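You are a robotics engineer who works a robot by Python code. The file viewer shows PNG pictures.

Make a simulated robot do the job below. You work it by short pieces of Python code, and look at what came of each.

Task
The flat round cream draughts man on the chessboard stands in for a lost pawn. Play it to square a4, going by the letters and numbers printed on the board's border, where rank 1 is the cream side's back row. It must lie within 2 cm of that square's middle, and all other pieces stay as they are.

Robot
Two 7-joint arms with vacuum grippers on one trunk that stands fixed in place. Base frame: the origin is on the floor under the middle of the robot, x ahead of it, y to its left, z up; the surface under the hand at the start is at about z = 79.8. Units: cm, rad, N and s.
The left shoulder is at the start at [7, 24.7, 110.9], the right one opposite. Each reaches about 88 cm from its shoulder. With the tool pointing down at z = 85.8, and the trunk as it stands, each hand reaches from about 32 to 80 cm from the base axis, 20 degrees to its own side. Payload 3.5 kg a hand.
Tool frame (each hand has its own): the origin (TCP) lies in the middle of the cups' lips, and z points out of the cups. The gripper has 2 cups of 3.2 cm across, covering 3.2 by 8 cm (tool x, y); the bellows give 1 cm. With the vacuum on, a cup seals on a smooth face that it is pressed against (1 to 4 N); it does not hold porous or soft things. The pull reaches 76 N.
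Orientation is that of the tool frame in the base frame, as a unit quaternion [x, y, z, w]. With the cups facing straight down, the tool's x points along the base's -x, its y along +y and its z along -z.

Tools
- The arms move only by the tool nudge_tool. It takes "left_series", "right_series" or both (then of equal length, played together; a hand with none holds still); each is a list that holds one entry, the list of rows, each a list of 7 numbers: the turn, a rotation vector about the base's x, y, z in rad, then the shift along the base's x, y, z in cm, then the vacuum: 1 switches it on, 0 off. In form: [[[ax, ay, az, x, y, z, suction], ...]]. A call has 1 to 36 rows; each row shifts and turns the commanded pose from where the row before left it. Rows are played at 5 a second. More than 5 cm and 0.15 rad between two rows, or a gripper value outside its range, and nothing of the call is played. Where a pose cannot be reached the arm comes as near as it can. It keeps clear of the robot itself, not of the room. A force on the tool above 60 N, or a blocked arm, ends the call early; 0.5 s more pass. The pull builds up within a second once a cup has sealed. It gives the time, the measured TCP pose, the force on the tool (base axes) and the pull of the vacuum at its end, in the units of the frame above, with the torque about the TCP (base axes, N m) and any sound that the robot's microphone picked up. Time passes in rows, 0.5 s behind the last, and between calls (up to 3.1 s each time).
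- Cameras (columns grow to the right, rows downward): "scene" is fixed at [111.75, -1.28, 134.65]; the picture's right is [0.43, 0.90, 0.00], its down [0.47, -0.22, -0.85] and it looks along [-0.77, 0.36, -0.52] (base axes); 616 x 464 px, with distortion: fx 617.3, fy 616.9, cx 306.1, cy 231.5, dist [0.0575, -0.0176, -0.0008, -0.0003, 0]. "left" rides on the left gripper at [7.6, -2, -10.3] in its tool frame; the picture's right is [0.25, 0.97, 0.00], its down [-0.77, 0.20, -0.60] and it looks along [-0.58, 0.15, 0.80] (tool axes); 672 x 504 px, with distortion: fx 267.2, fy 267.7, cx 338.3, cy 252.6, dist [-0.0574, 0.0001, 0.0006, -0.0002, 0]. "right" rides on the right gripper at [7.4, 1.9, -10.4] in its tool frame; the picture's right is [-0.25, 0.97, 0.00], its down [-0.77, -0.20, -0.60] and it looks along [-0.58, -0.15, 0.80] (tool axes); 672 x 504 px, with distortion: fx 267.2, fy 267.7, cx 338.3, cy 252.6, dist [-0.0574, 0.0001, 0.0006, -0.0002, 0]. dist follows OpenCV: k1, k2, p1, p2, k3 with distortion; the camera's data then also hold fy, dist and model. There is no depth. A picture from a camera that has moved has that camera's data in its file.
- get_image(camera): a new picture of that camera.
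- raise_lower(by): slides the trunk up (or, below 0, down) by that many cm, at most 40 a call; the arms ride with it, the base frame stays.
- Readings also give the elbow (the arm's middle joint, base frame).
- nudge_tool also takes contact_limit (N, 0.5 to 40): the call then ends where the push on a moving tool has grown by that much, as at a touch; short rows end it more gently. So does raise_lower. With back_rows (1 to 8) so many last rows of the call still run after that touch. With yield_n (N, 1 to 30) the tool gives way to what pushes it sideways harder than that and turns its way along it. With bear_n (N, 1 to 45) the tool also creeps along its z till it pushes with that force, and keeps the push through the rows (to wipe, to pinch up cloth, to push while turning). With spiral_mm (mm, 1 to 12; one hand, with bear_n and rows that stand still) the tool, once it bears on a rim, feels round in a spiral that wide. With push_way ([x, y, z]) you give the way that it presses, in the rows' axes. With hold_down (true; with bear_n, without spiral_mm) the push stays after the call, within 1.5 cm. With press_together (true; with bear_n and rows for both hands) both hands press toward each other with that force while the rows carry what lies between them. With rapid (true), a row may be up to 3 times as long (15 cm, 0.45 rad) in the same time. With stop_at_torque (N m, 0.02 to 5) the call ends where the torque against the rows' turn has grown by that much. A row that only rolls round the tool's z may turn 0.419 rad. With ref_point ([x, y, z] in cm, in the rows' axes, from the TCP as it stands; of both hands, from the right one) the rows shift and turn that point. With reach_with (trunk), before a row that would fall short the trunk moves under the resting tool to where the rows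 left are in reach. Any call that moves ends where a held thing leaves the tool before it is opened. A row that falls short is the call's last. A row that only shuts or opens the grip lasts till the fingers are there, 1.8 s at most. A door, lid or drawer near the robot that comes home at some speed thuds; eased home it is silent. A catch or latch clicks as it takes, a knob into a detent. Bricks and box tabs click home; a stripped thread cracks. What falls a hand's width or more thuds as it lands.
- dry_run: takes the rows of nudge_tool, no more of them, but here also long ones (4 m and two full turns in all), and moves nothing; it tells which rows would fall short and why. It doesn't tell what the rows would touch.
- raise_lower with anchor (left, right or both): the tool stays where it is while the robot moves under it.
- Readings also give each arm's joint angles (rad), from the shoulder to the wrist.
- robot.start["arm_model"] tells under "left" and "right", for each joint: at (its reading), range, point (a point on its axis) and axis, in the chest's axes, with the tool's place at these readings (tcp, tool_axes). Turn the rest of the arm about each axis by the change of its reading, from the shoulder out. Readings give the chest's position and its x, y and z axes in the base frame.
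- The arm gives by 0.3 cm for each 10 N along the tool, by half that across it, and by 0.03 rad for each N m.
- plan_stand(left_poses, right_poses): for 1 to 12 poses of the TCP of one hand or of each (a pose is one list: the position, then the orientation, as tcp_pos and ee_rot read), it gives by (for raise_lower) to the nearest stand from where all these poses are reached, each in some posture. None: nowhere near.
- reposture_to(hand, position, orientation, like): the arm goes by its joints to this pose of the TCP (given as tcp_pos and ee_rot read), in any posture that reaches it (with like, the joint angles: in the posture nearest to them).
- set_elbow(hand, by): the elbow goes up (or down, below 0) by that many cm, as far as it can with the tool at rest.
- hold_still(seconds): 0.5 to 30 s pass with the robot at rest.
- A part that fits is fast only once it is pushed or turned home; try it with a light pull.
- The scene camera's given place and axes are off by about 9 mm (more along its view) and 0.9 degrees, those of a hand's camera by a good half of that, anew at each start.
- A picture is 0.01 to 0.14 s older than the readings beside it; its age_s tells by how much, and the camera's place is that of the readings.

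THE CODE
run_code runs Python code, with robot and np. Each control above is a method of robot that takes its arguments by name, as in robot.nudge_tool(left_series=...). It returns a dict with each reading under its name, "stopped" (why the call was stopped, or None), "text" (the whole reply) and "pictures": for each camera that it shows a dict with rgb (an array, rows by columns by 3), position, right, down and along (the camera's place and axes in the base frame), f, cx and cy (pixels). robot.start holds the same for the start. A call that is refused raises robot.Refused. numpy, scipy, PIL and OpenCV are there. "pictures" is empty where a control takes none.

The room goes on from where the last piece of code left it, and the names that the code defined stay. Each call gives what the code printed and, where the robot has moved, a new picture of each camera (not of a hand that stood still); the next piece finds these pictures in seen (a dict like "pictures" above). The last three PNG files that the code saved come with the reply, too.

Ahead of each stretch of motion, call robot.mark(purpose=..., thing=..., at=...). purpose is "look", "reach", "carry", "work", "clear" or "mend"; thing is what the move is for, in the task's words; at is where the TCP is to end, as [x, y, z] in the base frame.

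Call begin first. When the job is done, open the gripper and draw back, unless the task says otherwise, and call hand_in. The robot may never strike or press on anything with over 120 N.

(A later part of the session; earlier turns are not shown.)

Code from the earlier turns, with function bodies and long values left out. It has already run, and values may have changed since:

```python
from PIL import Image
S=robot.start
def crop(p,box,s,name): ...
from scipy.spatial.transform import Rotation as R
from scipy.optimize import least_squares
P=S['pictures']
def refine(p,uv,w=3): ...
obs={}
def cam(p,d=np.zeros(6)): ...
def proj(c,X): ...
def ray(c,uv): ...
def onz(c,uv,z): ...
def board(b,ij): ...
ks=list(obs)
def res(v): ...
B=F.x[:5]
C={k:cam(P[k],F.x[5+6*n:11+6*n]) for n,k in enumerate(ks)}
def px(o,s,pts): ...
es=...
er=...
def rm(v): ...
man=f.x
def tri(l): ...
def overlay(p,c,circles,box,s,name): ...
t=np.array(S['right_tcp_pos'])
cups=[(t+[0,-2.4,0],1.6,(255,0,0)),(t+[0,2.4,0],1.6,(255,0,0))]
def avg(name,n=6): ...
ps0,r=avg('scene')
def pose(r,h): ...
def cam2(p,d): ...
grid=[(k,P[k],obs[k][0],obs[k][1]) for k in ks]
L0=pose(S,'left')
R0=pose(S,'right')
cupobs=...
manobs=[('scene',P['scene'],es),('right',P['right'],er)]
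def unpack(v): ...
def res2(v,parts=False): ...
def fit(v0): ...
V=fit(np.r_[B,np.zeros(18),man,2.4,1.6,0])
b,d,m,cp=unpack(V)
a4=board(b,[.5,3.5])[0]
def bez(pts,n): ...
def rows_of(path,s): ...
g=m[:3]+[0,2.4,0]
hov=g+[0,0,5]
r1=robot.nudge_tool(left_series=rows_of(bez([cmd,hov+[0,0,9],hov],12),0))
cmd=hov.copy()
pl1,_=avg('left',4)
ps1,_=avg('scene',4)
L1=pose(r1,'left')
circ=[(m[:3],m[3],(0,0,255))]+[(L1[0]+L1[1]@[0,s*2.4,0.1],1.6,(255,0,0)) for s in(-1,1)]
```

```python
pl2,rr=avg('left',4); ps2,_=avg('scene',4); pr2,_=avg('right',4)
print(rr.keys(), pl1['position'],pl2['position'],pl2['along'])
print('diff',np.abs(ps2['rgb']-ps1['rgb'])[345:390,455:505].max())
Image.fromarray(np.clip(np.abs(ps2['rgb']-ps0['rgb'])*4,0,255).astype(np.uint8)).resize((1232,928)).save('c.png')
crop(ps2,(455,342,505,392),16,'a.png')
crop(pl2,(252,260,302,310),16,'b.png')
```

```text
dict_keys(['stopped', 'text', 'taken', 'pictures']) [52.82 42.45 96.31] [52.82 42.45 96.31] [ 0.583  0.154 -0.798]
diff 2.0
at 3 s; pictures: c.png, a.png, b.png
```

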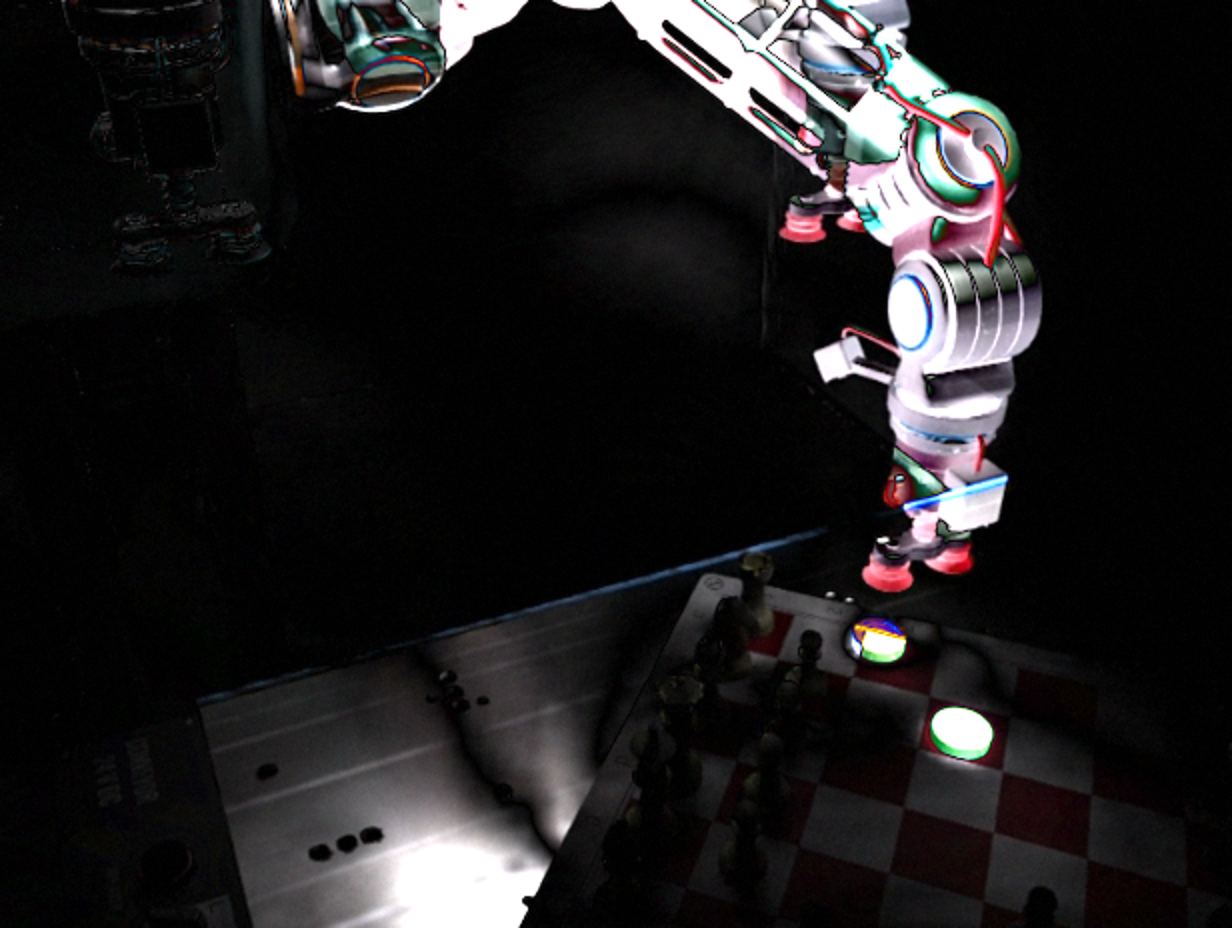

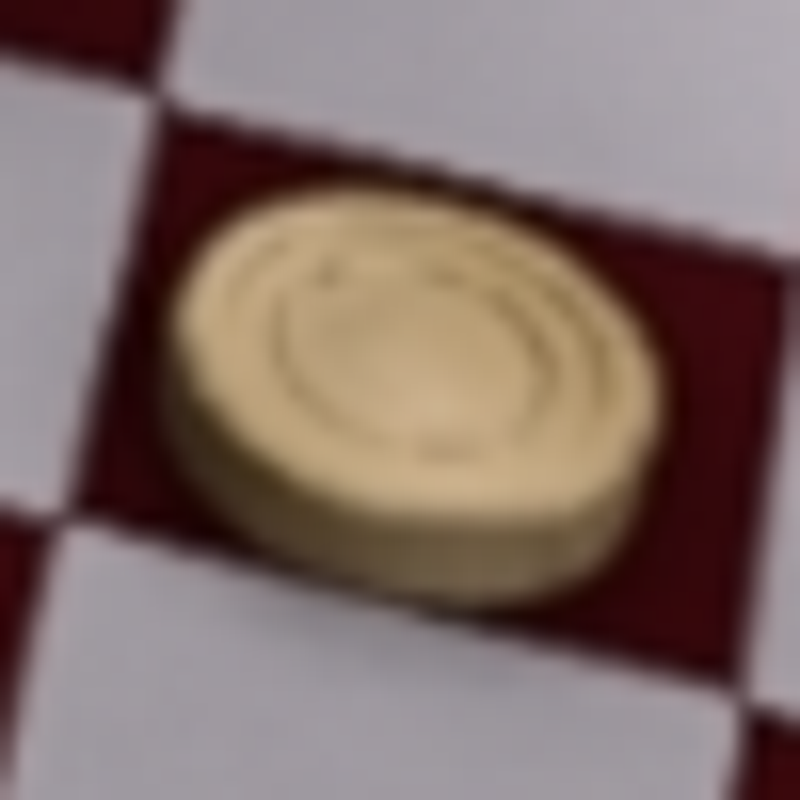

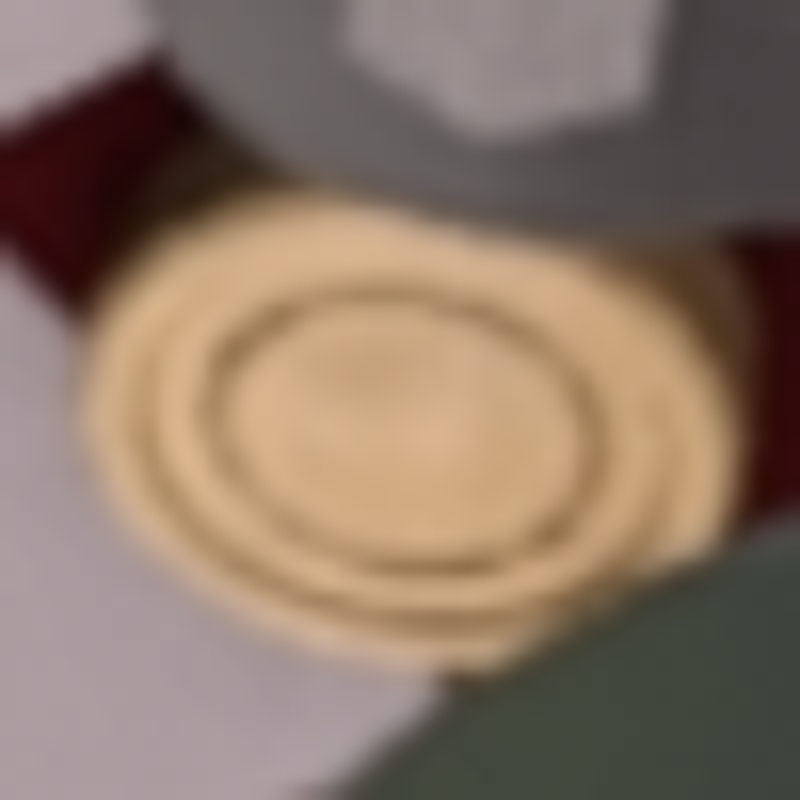

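```python
def autogrid(p,c,w=3,tol=3.5):
    ij=np.array([(i,j) for i in range(1,8) for j in range(1,8)],float)
    X=board(b,ij); uv=proj(c,X); H,W=p['rgb'].shape[:2]; rgb=np.asarray(p['rgb'],float)
    keep=[]
    for n,(q,u) in enumerate(zip(ij,uv)):
        if not(10<u[0]<W-10 and 10<u[1]<H-10): continue
        ok=True
        for di in(-1,1):
            for dj in(-1,1):
                for s in ((.17,.17),(.3,.15),(.15,.3)):
                    z=np.round(proj(c,board(b,q+[di*s[0],dj*s[1]]))[0]).astype(int)
                    if not(0<=z[0]<W and 0<=z[1]<H): ok=False;continue
                    col=rgb[z[1],z[0]]; dark=(np.floor(q[0]+di*.2)+np.floor(q[1]+dj*.2))%2==0
                    ok&= (col[0]>2*col[1] and col[0]>30) if dark else (col[2]>100 and col[2]>.95*col[1])
        if ok: keep.append(n)
    r=refine(p,uv[keep],w); g_=np.linalg.norm(r-uv[keep],axis=1)<tol
    return ij[keep][g_],r[g_]
gl1=autogrid(pl2,cam2(pl2,d['left'])); gs=autogrid(ps2,cam2(ps2,d['scene'])); print(gl1[0].astype(int).tolist(),len(gs[0]))
# tool pose derived from the camera's pose (fixed offset taken at the start)
c0=cam(P['left']); offc=c0[1].T@(L0[0]-c0[0]); Mct=c0[1].T@L0[1]
def toolpose(p):
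    c=cam(p); return c[0]+c[1]@offc,c[1]@Mct
# views: 0 left start, 1 right start, 2 left hover
views=[L0,R0,toolpose(pl2)]
G=[('scene',ps2,None,*gs),('left',P['left'],0,*obs['left']),('right',P['right'],1,*obs['right']),('left',pl2,2,*gl1)]
CU=[(k,p,0 if T is L0 else 1,sg,uv) for k,p,T,sg,uv in cupobs]
CU+=[('scene',ps2,2,-1,px((405,255),10,[(275,287),(261,320),(275,360),(320,392),(370,408),(420,411),(470,402),(505,378),(517,345)])),
     ('scene',ps2,2,1,px((405,255),10,[(575,262),(620,298),(670,316),(720,321),(775,310),(805,290),(815,258)]))]
MO=[('scene',ps2,None,px((455,342),16,[(172,320),(205,250),(280,203),(370,187),(470,200),(560,245),(630,315),(662,400),(635,470),(570,515),(470,527),(360,510),(270,465),(200,395)])),
    ('left',pl2,2,px((252,260),16,[(80,400),(105,310),(180,235),(270,197),(600,260),(680,330),(735,440),(725,530),(440,673),(330,655),(220,605),(125,515)]))]
def vcam(k,p,vi,d,e):
    c=cam2(p,d[k])
    return c if k=='scene' else (c[0]+e[vi,:3],R.from_rotvec(e[vi,3:]).as_matrix()@c[1],c[2],c[3])
def res3(v,parts=False):
    b,d,m,cp=unpack(v); e=v[30:].reshape(-1,6); out=[]
    for k,p,vi,ij,uv in G: out.append(((proj(vcam(k,p,vi,d,e),board(b,ij))-uv)/.15).ravel())
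    for k,p,vi,sg,uv in CU:
        t,M=views[vi]; t=t+e[vi,:3]
        c=vcam(k,p,vi,d,e); c=(M.T@(c[0]-t),M.T@c[1],c[2],c[3])
        X=onz(c,uv,cp[2]); out.append((np.linalg.norm(X[:,:2]-[0,sg*cp[0]],axis=1)-cp[1])/((.2 if vi<2 else .08) if k=='scene' else .04))
    for k,p,vi,uv in MO: out.append((np.linalg.norm(onz(vcam(k,p,vi,d,e),uv,m[2])[:,:2]-m[:2],axis=1)-m[3])/.07)
    for k in ks: out.append(d[k]/np.array([.5,.5,.8]+[.01]*3)/(1 if k=='scene' else .6))
    out.append(np.r_[(b[2]-79.9)/.4,(cp-[2.4,1.6,0])/[.05,.05,.1]])
    out.append((e/np.array([.08]*3+[.002]*3)).ravel())
    return out if parts else np.concatenate(out)
def fit3(v0):
    F=least_squares(res3,v0); b,d,m,cp=unpack(F.x); e=F.x[30:].reshape(-1,6)
    print('board',b,'\nman',m,'cup',cp,'\n',e,'\n',np.array([np.sqrt(np.mean(o**2)) for o in res3(F.x,True)]))
    t,M=views[-1]; cup=t+e[-1,:3]+M@[0,-cp[0],cp[2]]
    print('cup at',cup,'to man',m[:3]-cup,'a4',board(b,[.5,3.5]))
    return F.x,cup
v0=np.r_[V,np.zeros(18)]; v0[23:25]=[69.3,41.5]
V3,cup=fit3(v0); b,d,m,cp=unpack(V3)
g=m[:3]+[0,2.4,0]
print(robot.dry_run(left_series=rows_of(np.array([cmd,g+[0,0,2],g-[0,0,.5]]),0))['text'])
```

```text
[[1, 1], [2, 1], [3, 1], [3, 2], [3, 3], [4, 1], [4, 2], [4, 3], [5, 3], [5, 4], [6, 4], [6, 6], [7, 5], [7, 6]] 12
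board [51.665 35.044 80.255  0.779  4.984] 
man [69.698 41.33  81.184  1.784] cup [2.409 1.624 0.09 ] 
 [[-0.002 -0.016 -0.046  0.     0.    -0.   ]
 [ 0.002  0.012  0.014  0.001 -0.     0.   ]
 [ 0.008  0.011  0.011 -0.    -0.001 -0.   ]] 
 [0.659 0.41  0.396 0.529 0.27  0.359 0.443 0.213 0.228 0.243 0.244 0.217
 0.227 0.238 0.611 0.608 0.7   0.904 1.227 0.68  0.23 ]
cup at [60.21  41.878 85.982] to man [ 9.488 -0.548 -4.798] a4 [[65.826 45.531 80.255]]
every row is in reach
at 3 s; pictures: scene
```

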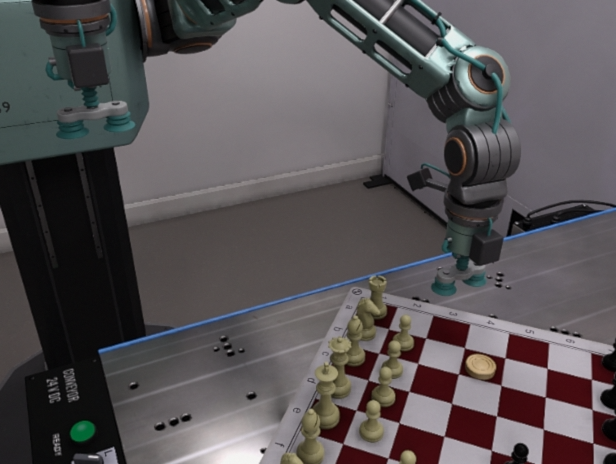

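```python
g=cmd+(m[:3]-cup); hov=g+[0,0,2]
robot.mark(purpose='reach',thing='cream draughts man',at=[float(x) for x in g])
r2=robot.nudge_tool(left_series=rows_of(bez([cmd,hov+[0,0,2],hov],7),0)); cmd=hov.copy()
print(r2['text'])
pl3,_=avg('left',4); ps3,_=avg('scene',4); L2=toolpose(pl3); print(L2[0])
circ=[(m[:3],m[3],(0,0,255))]+[(L2[0]+L2[1]@[0,s*2.4,0.1],1.6,(255,0,0)) for s in(-1,1)]
overlay(pl3,cam2(pl3,d['left']),circ,(240,160,360,280),8,'a.png')
overlay(ps3,cam2(ps3,d['scene']),circ,(445,305,545,395),10,'b.png')
```

```text
clock: 4.9
left_tcp_pos: [69.95, 43.88, 83.26]
left_ee_rot: [0.0, 1.0, -0.001, 0.0]
left_wrist_force: [0.5, 0.2, -0.3]
left_wrist_torque: [0.01, 0.01, 0.01]
left_pull: 0.1
left_joint angles: [1.765, 0.264, -0.353, 0.66, -0.599, -1.028, 0.201]
left_elbow: [41.03, 35.04, 114.46]
right_tcp_pos: [45.71, 4.03, 109.0]
right_ee_rot: [-0.001, 1.0, 0.0, 0.001]
right_wrist_force: [0.9, 0.7, -0.8]
right_wrist_torque: [0.06, -0.03, -0.02]
right_pull: 0.0
right_joint angles: [2.475, -0.056, 1.138, 1.567, 1.07, -0.904, 0.087]
right_elbow: [29.92, -19.81, 137.88]
left joints allow a turn about the tool's z of: [3.491, -4.189]
trunk travel left (down, up): [-60.5, 23.5]
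chest position: [0.0, 0.05, 110.78]
chest axes: [[1.0, 0.0, -0.0002], [0.0, 1.0, -0.0002], [0.0002, 0.0002, 1.0]]
[69.738 43.589 83.306]
at 5 s; pictures: scene, left, a.png, b.png
```

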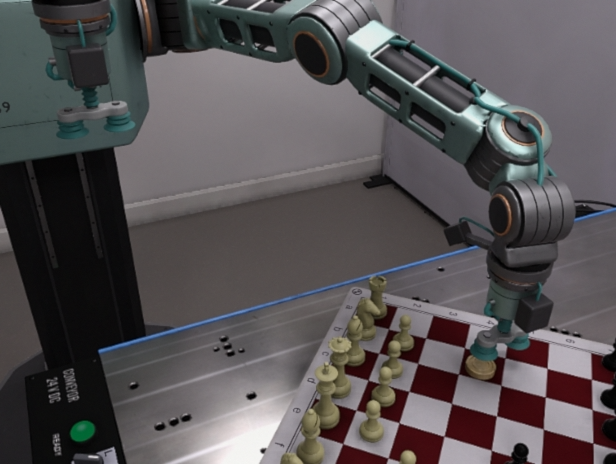

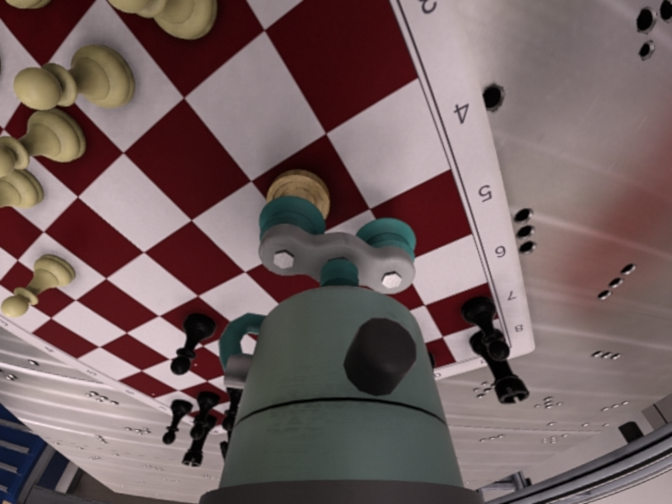

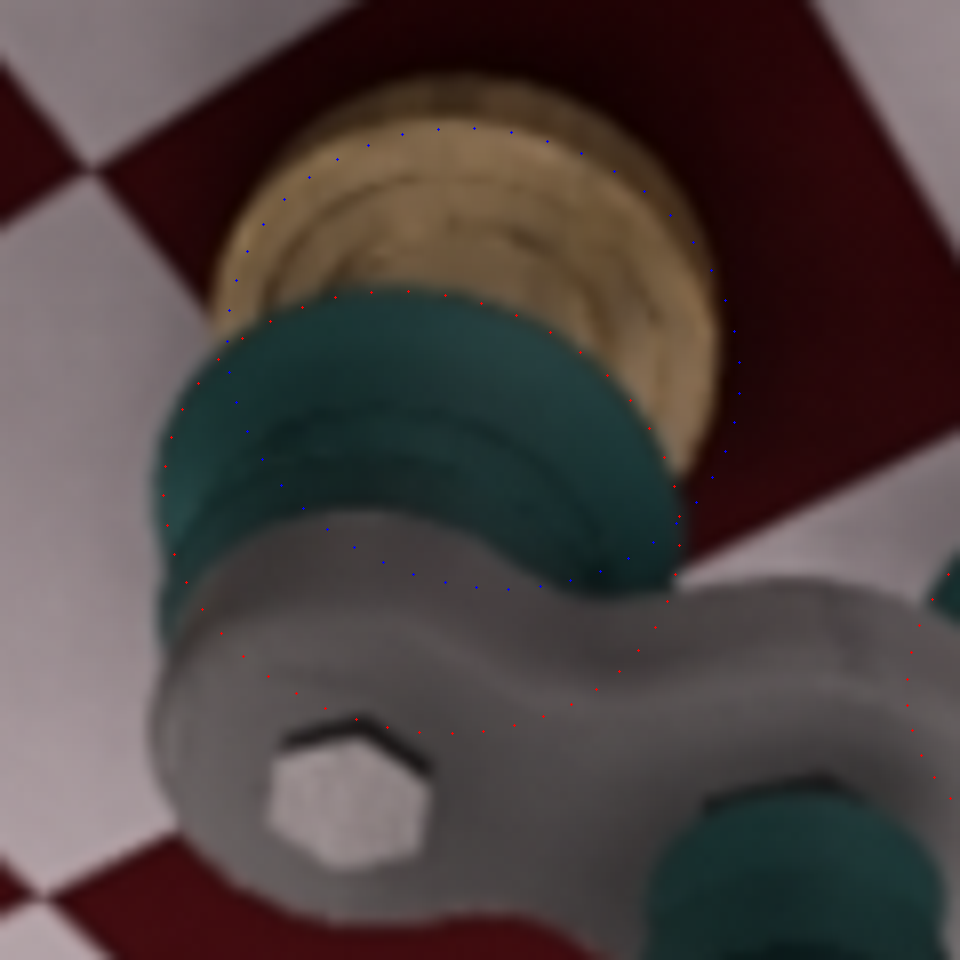

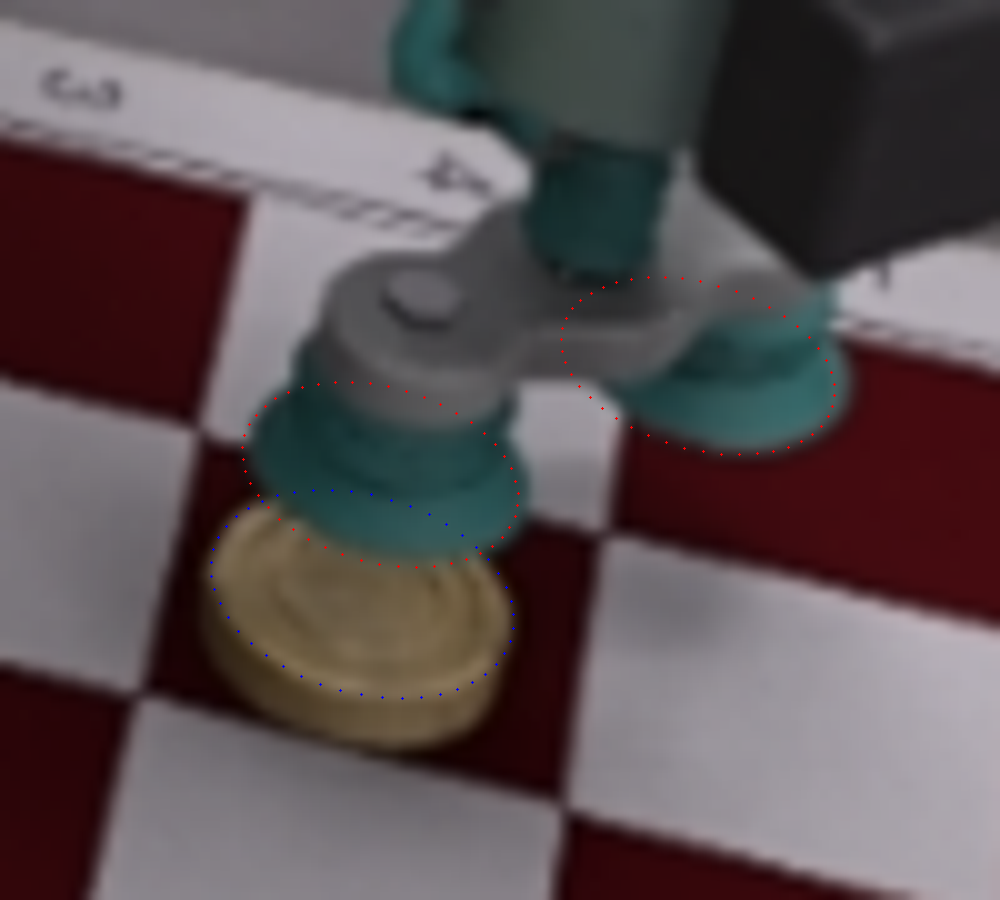

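```python
views.append(L2)
gl=autogrid(pl3,cam2(pl3,d['left']),w=5,tol=6); print(gl[0].astype(int).tolist())
G.append(('left',pl3,3,*gl))
CU+=[('scene',ps3,3,-1,px((445,305),10,[(270,405),(251,450),(272,495),(320,535),(380,560),(430,563),(480,553),(520,522),(531,485)])),
     ('scene',ps3,3,1,px((445,305),10,[(625,415),(680,442),(740,454),(800,444),(838,417),(850,375)])),
     ('left',pl3,3,-1,cupobs[0][4]),('left',pl3,3,1,cupobs[1][4])]
MO.append(('left',pl3,3,px((240,160),8,[(210,315),(232,240),(290,170),(370,127),(450,118),(540,136),(620,183),(685,255),(718,340),(716,410),(692,465)])))
V3,cup=fit3(np.r_[V3,np.zeros(6)]); b,d,m,cp=unpack(V3); print(cmd)
```

```text
[[1, 7], [2, 2], [3, 2], [3, 3], [3, 4], [4, 2], [4, 3], [4, 4], [5, 2], [5, 3], [5, 4], [6, 4], [6, 6], [7, 3], [7, 4], [7, 5], [7, 6]]
board [51.659 35.011 80.252  0.779  4.981] 
man [69.685 41.279 81.184  1.783] cup [2.412 1.624 0.089] 
 [[ 0.007 -0.052 -0.046  0.     0.    -0.   ]
 [-0.008  0.001  0.001  0.001 -0.     0.   ]
 [ 0.001 -0.019 -0.002 -0.    -0.002 -0.001]
 [ 0.008  0.08   0.027  0.     0.001  0.001]] 
 [0.667 0.407 0.404 0.527 0.564 0.316 0.328 0.453 0.229 0.207 0.288 0.246
 0.241 0.245 0.249 0.339 0.461 0.295 0.37  0.622 0.601 0.215 0.701 0.883
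 1.244 0.685 0.364]
cup at [69.744 41.256 83.25 ] to man [-0.06   0.024 -2.067] a4 [[65.819 45.483 80.252]]
[69.832 43.738 83.371]
at 5 s; pictures: none, as the robot has not moved
```

```python
dl=m[:3]-cup
robot.mark(purpose='reach',thing='cream draughts man',at=[float(x) for x in cmd+dl-[0,0,.3]])
rows=[[0,0,0,float(dl[0]),float(dl[1]),-.45,0],[0,0,0,0,0,-.5,0],[0,0,0,0,0,-.5,0],[0,0,0,0,0,-.4,1],[0,0,0,0,0,-.25,1],[0,0,0,0,0,-.2,1],[0,0,0,0,0,-.15,1],[0,0,0,0,0,-.15,1]]
r3=robot.nudge_tool(left_series=[rows],contact_limit=4); print(r3['text'])
ps4,_=avg('scene',3); crop(ps4,(445,315,545,395),10,'b.png')
```

```text
clock: 7.1
left_tcp_pos: [69.68, 43.78, 81.15]
left_ee_rot: [0.0, 1.0, -0.019, 0.0]
left_wrist_force: [-0.4, -0.3, 0.0]
left_wrist_torque: [-0.9, 0.02, -0.01]
left_pull: 37.8
left_joint angles: [1.717, 0.291, -0.305, 0.627, -0.593, -1.023, 0.185]
left_elbow: [40.87, 35.83, 113.15]
right_tcp_pos: [45.69, 3.99, 109.01]
right_ee_rot: [-0.001, 1.0, 0.001, 0.001]
right_wrist_force: [0.1, 0.6, -0.7]
right_wrist_torque: [0.01, -0.01, 0.0]
right_pull: 0.1
right_joint angles: [2.475, -0.056, 1.138, 1.567, 1.07, -0.904, 0.086]
right_elbow: [29.92, -19.81, 137.88]
left joints allow a turn about the tool's z of: [3.491, -4.014]
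trunk travel left (down, up): [-60.5, 23.5]
chest position: [-0.02, 0.01, 110.78]
chest axes: [[1.0, 0.0, 0.0], [0.0, 1.0, 0.0002], [0.0, -0.0002, 1.0]]
stopped in row 8 (left hand): the force on the tool changed by as much as was asked; the commanded pose now lies on the row's line, as far along as the tool got
at 7 s; pictures: scene, left, b.png
```

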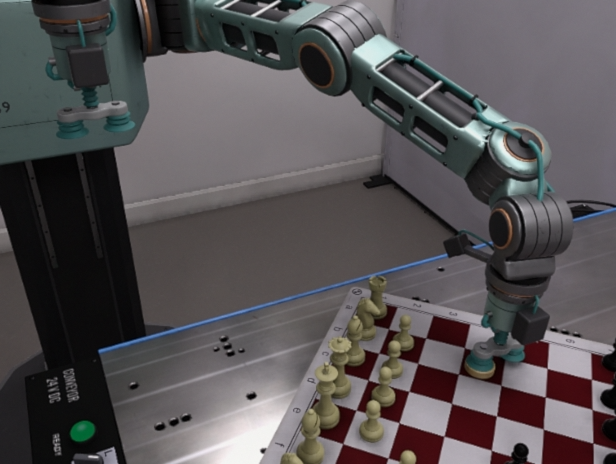

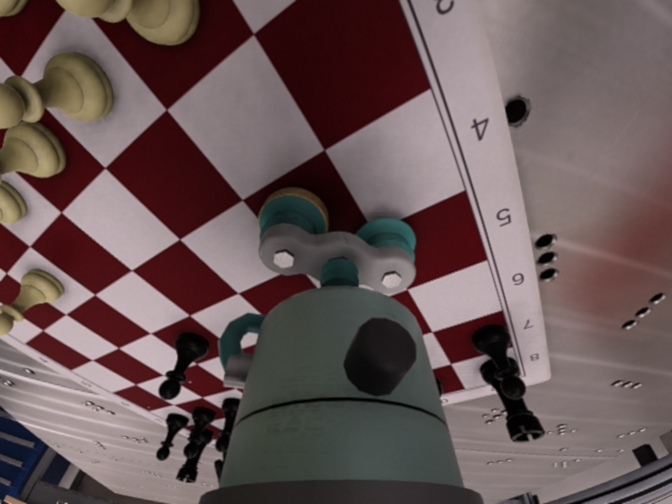

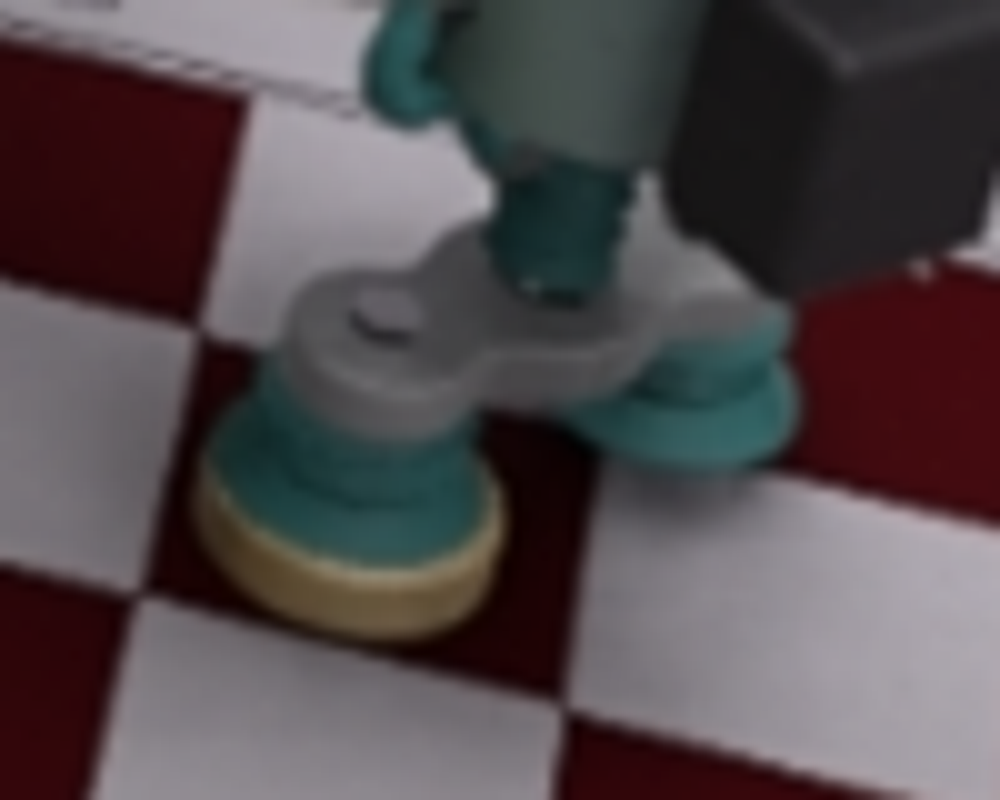

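```python
a4=board(b,[.5,3.5])[0]; sh=np.r_[a4[:2]-m[:2],0]
t=np.array(r3['left_tcp_pos'])
robot.mark(purpose='carry',thing='cream draughts man',at=[float(x) for x in t+sh])
r4=robot.nudge_tool(left_series=rows_of(bez([np.zeros(3),[0,0,3],sh+[0,0,3],sh+[0,0,.6]],9),1))
print(r4['left_tcp_pos'],r4['left_pull'],r4['left_wrist_force'],r4['stopped'])
if r4['left_pull']>20 and not r4['stopped']:
    r5=robot.nudge_tool(left_series=[[[0,0,0,0,0,-z,1] for z in (.25,.2,.15,.15,.15,.15,.15)]],contact_limit=3); print(r5['text'])
ps5,_=avg('scene',3); pl5,_=avg('left',3)
circ=[(a4,m[3],(0,0,255)),(np.r_[a4[:2],m[2]],m[3],(255,0,0))]
overlay(ps5,cam2(ps5,d['scene']),circ,(445,290,545,370),10,'b.png')
```

```text
[65.91, 47.99, 81.68] 38.1 [1.2, 0.2, 0.1] None
clock: 10.8
left_tcp_pos: [65.81, 47.93, 81.17]
left_ee_rot: [0.001, 1.0, -0.002, 0.0]
left_wrist_force: [-0.1, 0.3, 1.6]
left_wrist_torque: [-0.91, -0.02, 0.01]
left_pull: 37.4
left_joint angles: [1.813, 0.279, -0.48, 0.859, -0.644, -0.857, 0.127]
left_elbow: [40.48, 35.71, 116.43]
right_tcp_pos: [45.68, 4.01, 109.01]
right_ee_rot: [-0.001, 1.0, 0.0, 0.001]
right_wrist_force: [-0.6, 0.7, 0.2]
right_wrist_torque: [0.0, 0.02, 0.0]
right_pull: 0.0
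right_joint angles: [2.475, -0.056, 1.138, 1.567, 1.07, -0.904, 0.087]
right_elbow: [29.92, -19.81, 137.88]
left joints allow a turn about the tool's z of: [3.665, -4.538]
trunk travel left (down, up): [-60.5, 23.5]
chest position: [-0.02, 0.03, 110.78]
chest axes: [[1.0, 0.0, 0.0], [0.0, 1.0, 0.0], [0.0, 0.0, 1.0]]
stopped in row 5 (left hand): the force on the tool changed by as much as was asked; the commanded pose now lies on the row's line, as far along as the tool got
at 11 s; pictures: scene, left, b.png
```

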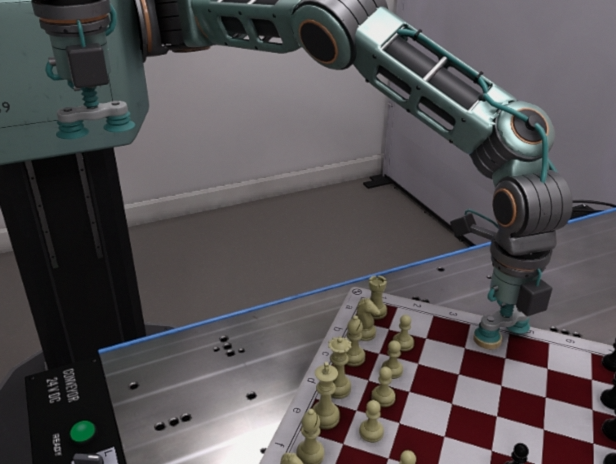

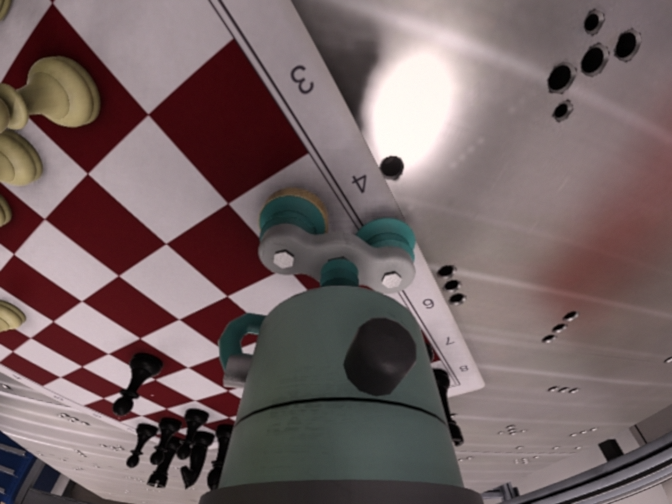

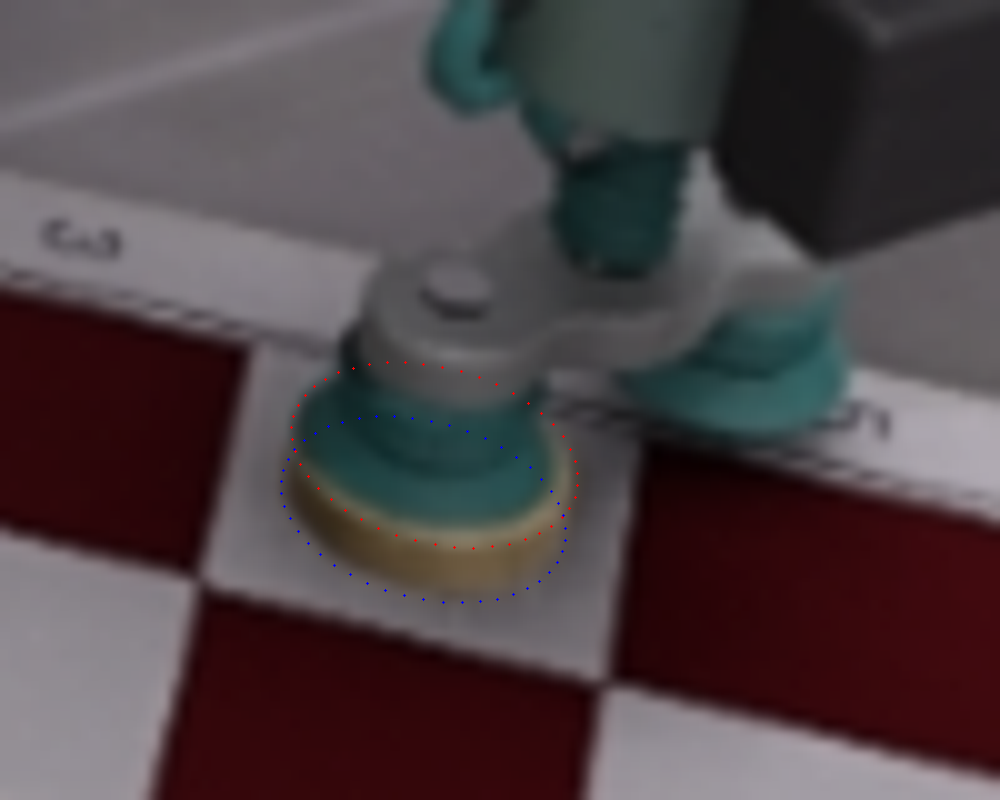

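```python
t=np.array(r5['left_tcp_pos']); back=np.array([-7.,2,15])
robot.mark(purpose='clear',thing='cream draughts man',at=[float(x) for x in t+back])
rows=[[0,0,0,0,0,0,0]]*4+rows_of(bez([np.zeros(3),[0,0,3],[0,0,10],back],10),0)[0]
r6=robot.nudge_tool(left_series=[rows]); print(r6['text'])
ps6,_=avg('scene',3); pr6,_=avg('right',3)
overlay(ps6,cam2(ps6,d['scene']),circ,(445,290,545,370),10,'a.png')
Image.fromarray(np.hstack([np.asarray(P['right']['rgb'])[80:380,390:],pr6['rgb'][80:380,390:]]).astype(np.uint8)).resize((1692,900),Image.BICUBIC).save('b.png')
```

```text
clock: 14.4
left_tcp_pos: [58.96, 50.09, 96.33]
left_ee_rot: [0.001, 1.0, -0.002, 0.001]
left_wrist_force: [0.4, -0.6, 0.1]
left_wrist_torque: [-0.02, 0.03, 0.0]
left_pull: 0.0
left_joint angles: [2.22, 0.185, -0.709, 1.274, -0.745, -0.873, 0.019]
left_elbow: [36.15, 33.37, 129.8]
right_tcp_pos: [45.71, 4.04, 109.0]
right_ee_rot: [-0.001, 1.0, 0.0, 0.001]
right_wrist_force: [1.2, -0.1, -0.3]
right_wrist_torque: [-0.01, -0.02, -0.02]
right_pull: 0.1
right_joint angles: [2.475, -0.056, 1.138, 1.567, 1.07, -0.904, 0.087]
right_elbow: [29.92, -19.81, 137.88]
left joints allow a turn about the tool's z of: [3.491, -4.363]
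trunk travel left (down, up): [-60.5, 23.5]
chest position: [0.01, 0.05, 110.78]
chest axes: [[1.0, 0.0, -0.0003], [0.0, 1.0, -0.0002], [0.0003, 0.0002, 1.0]]
at 14 s; pictures: scene, left, a.png, b.png
```

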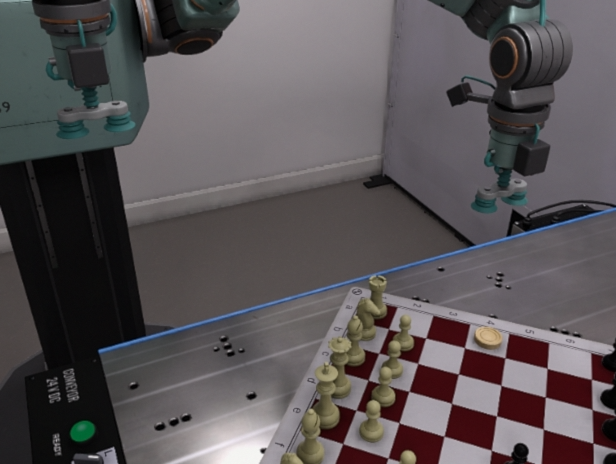

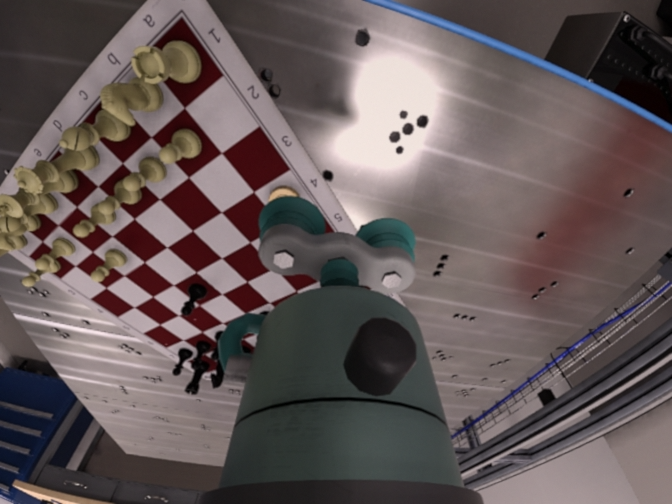

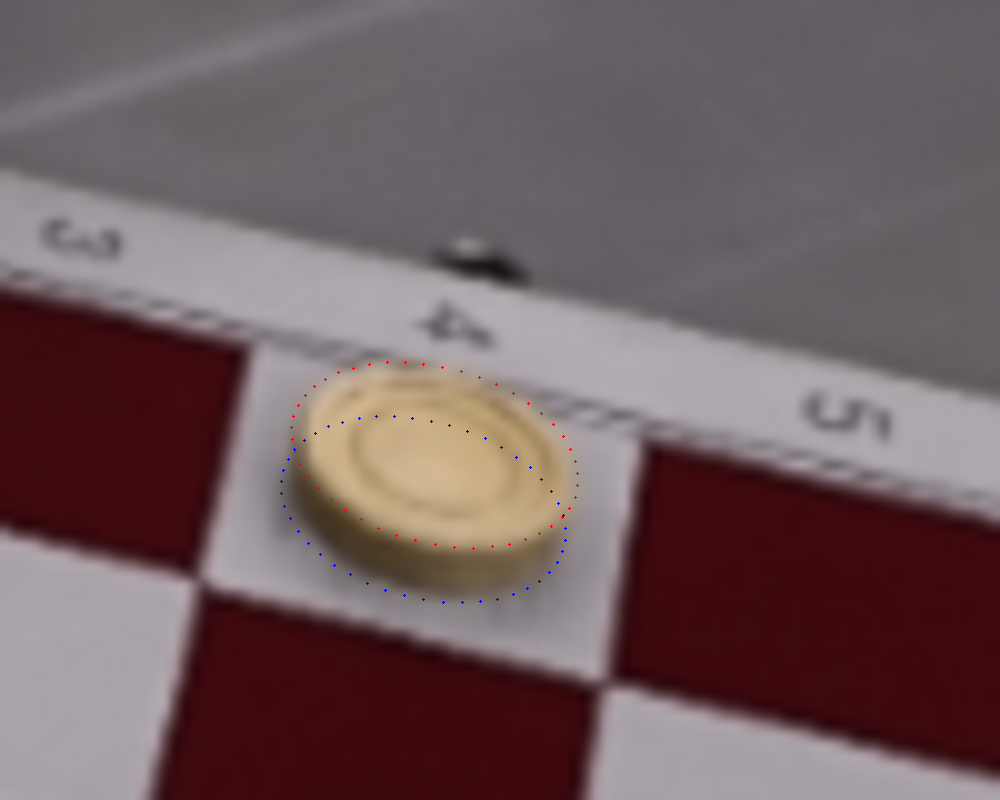

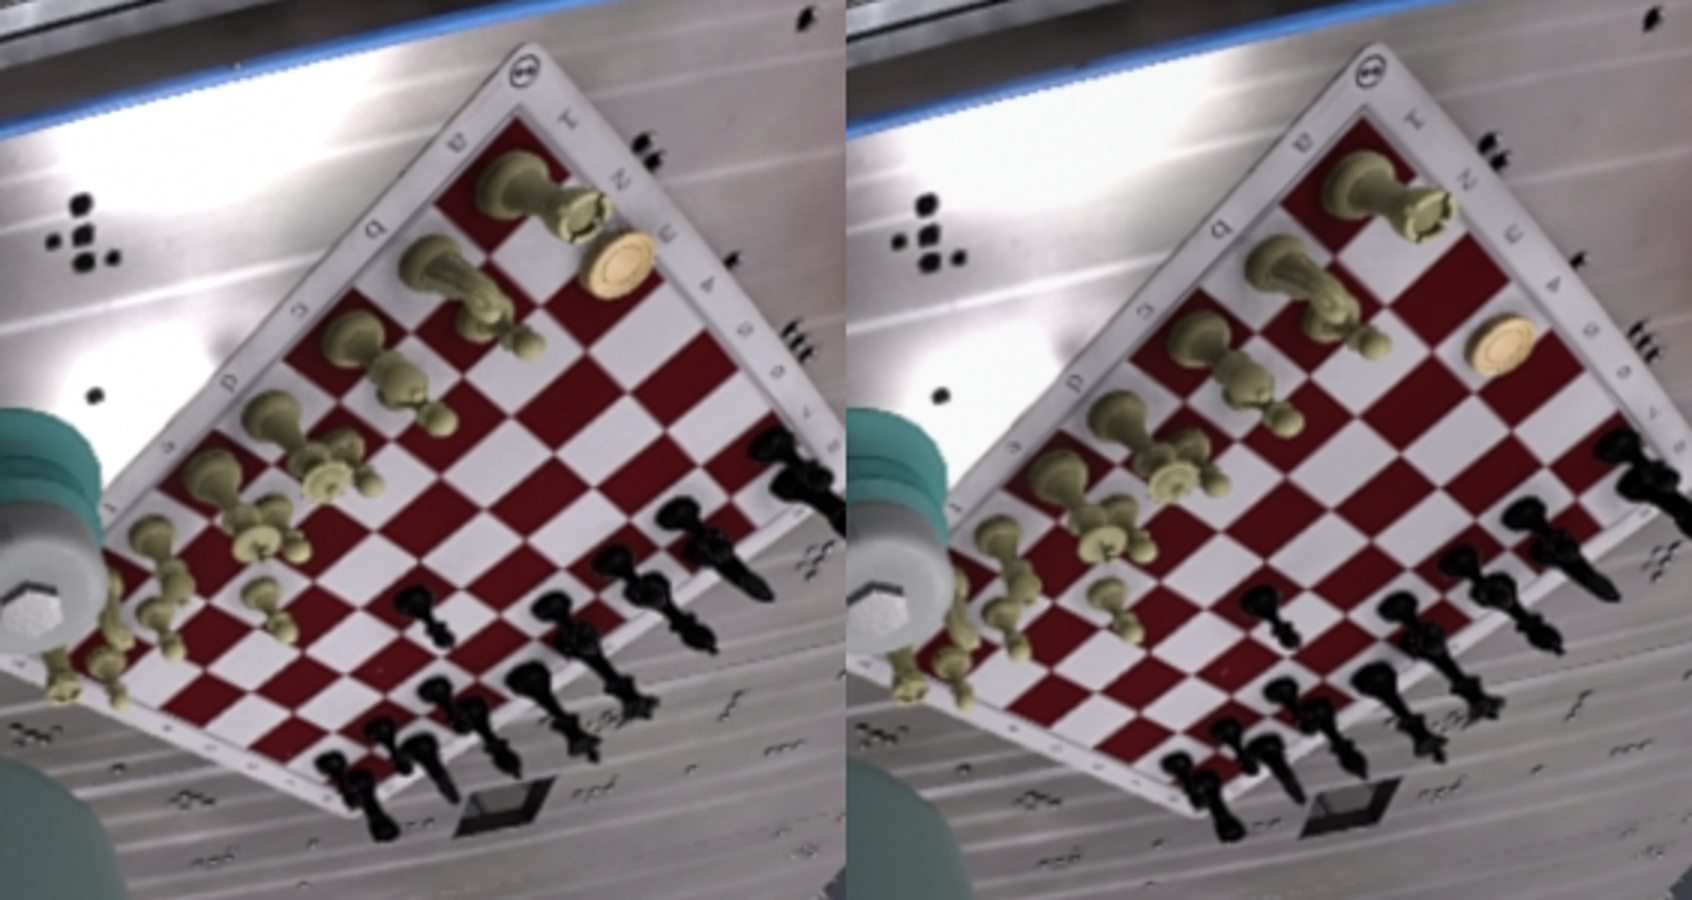

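Request:
hand_in()

```text
Handed in.
```

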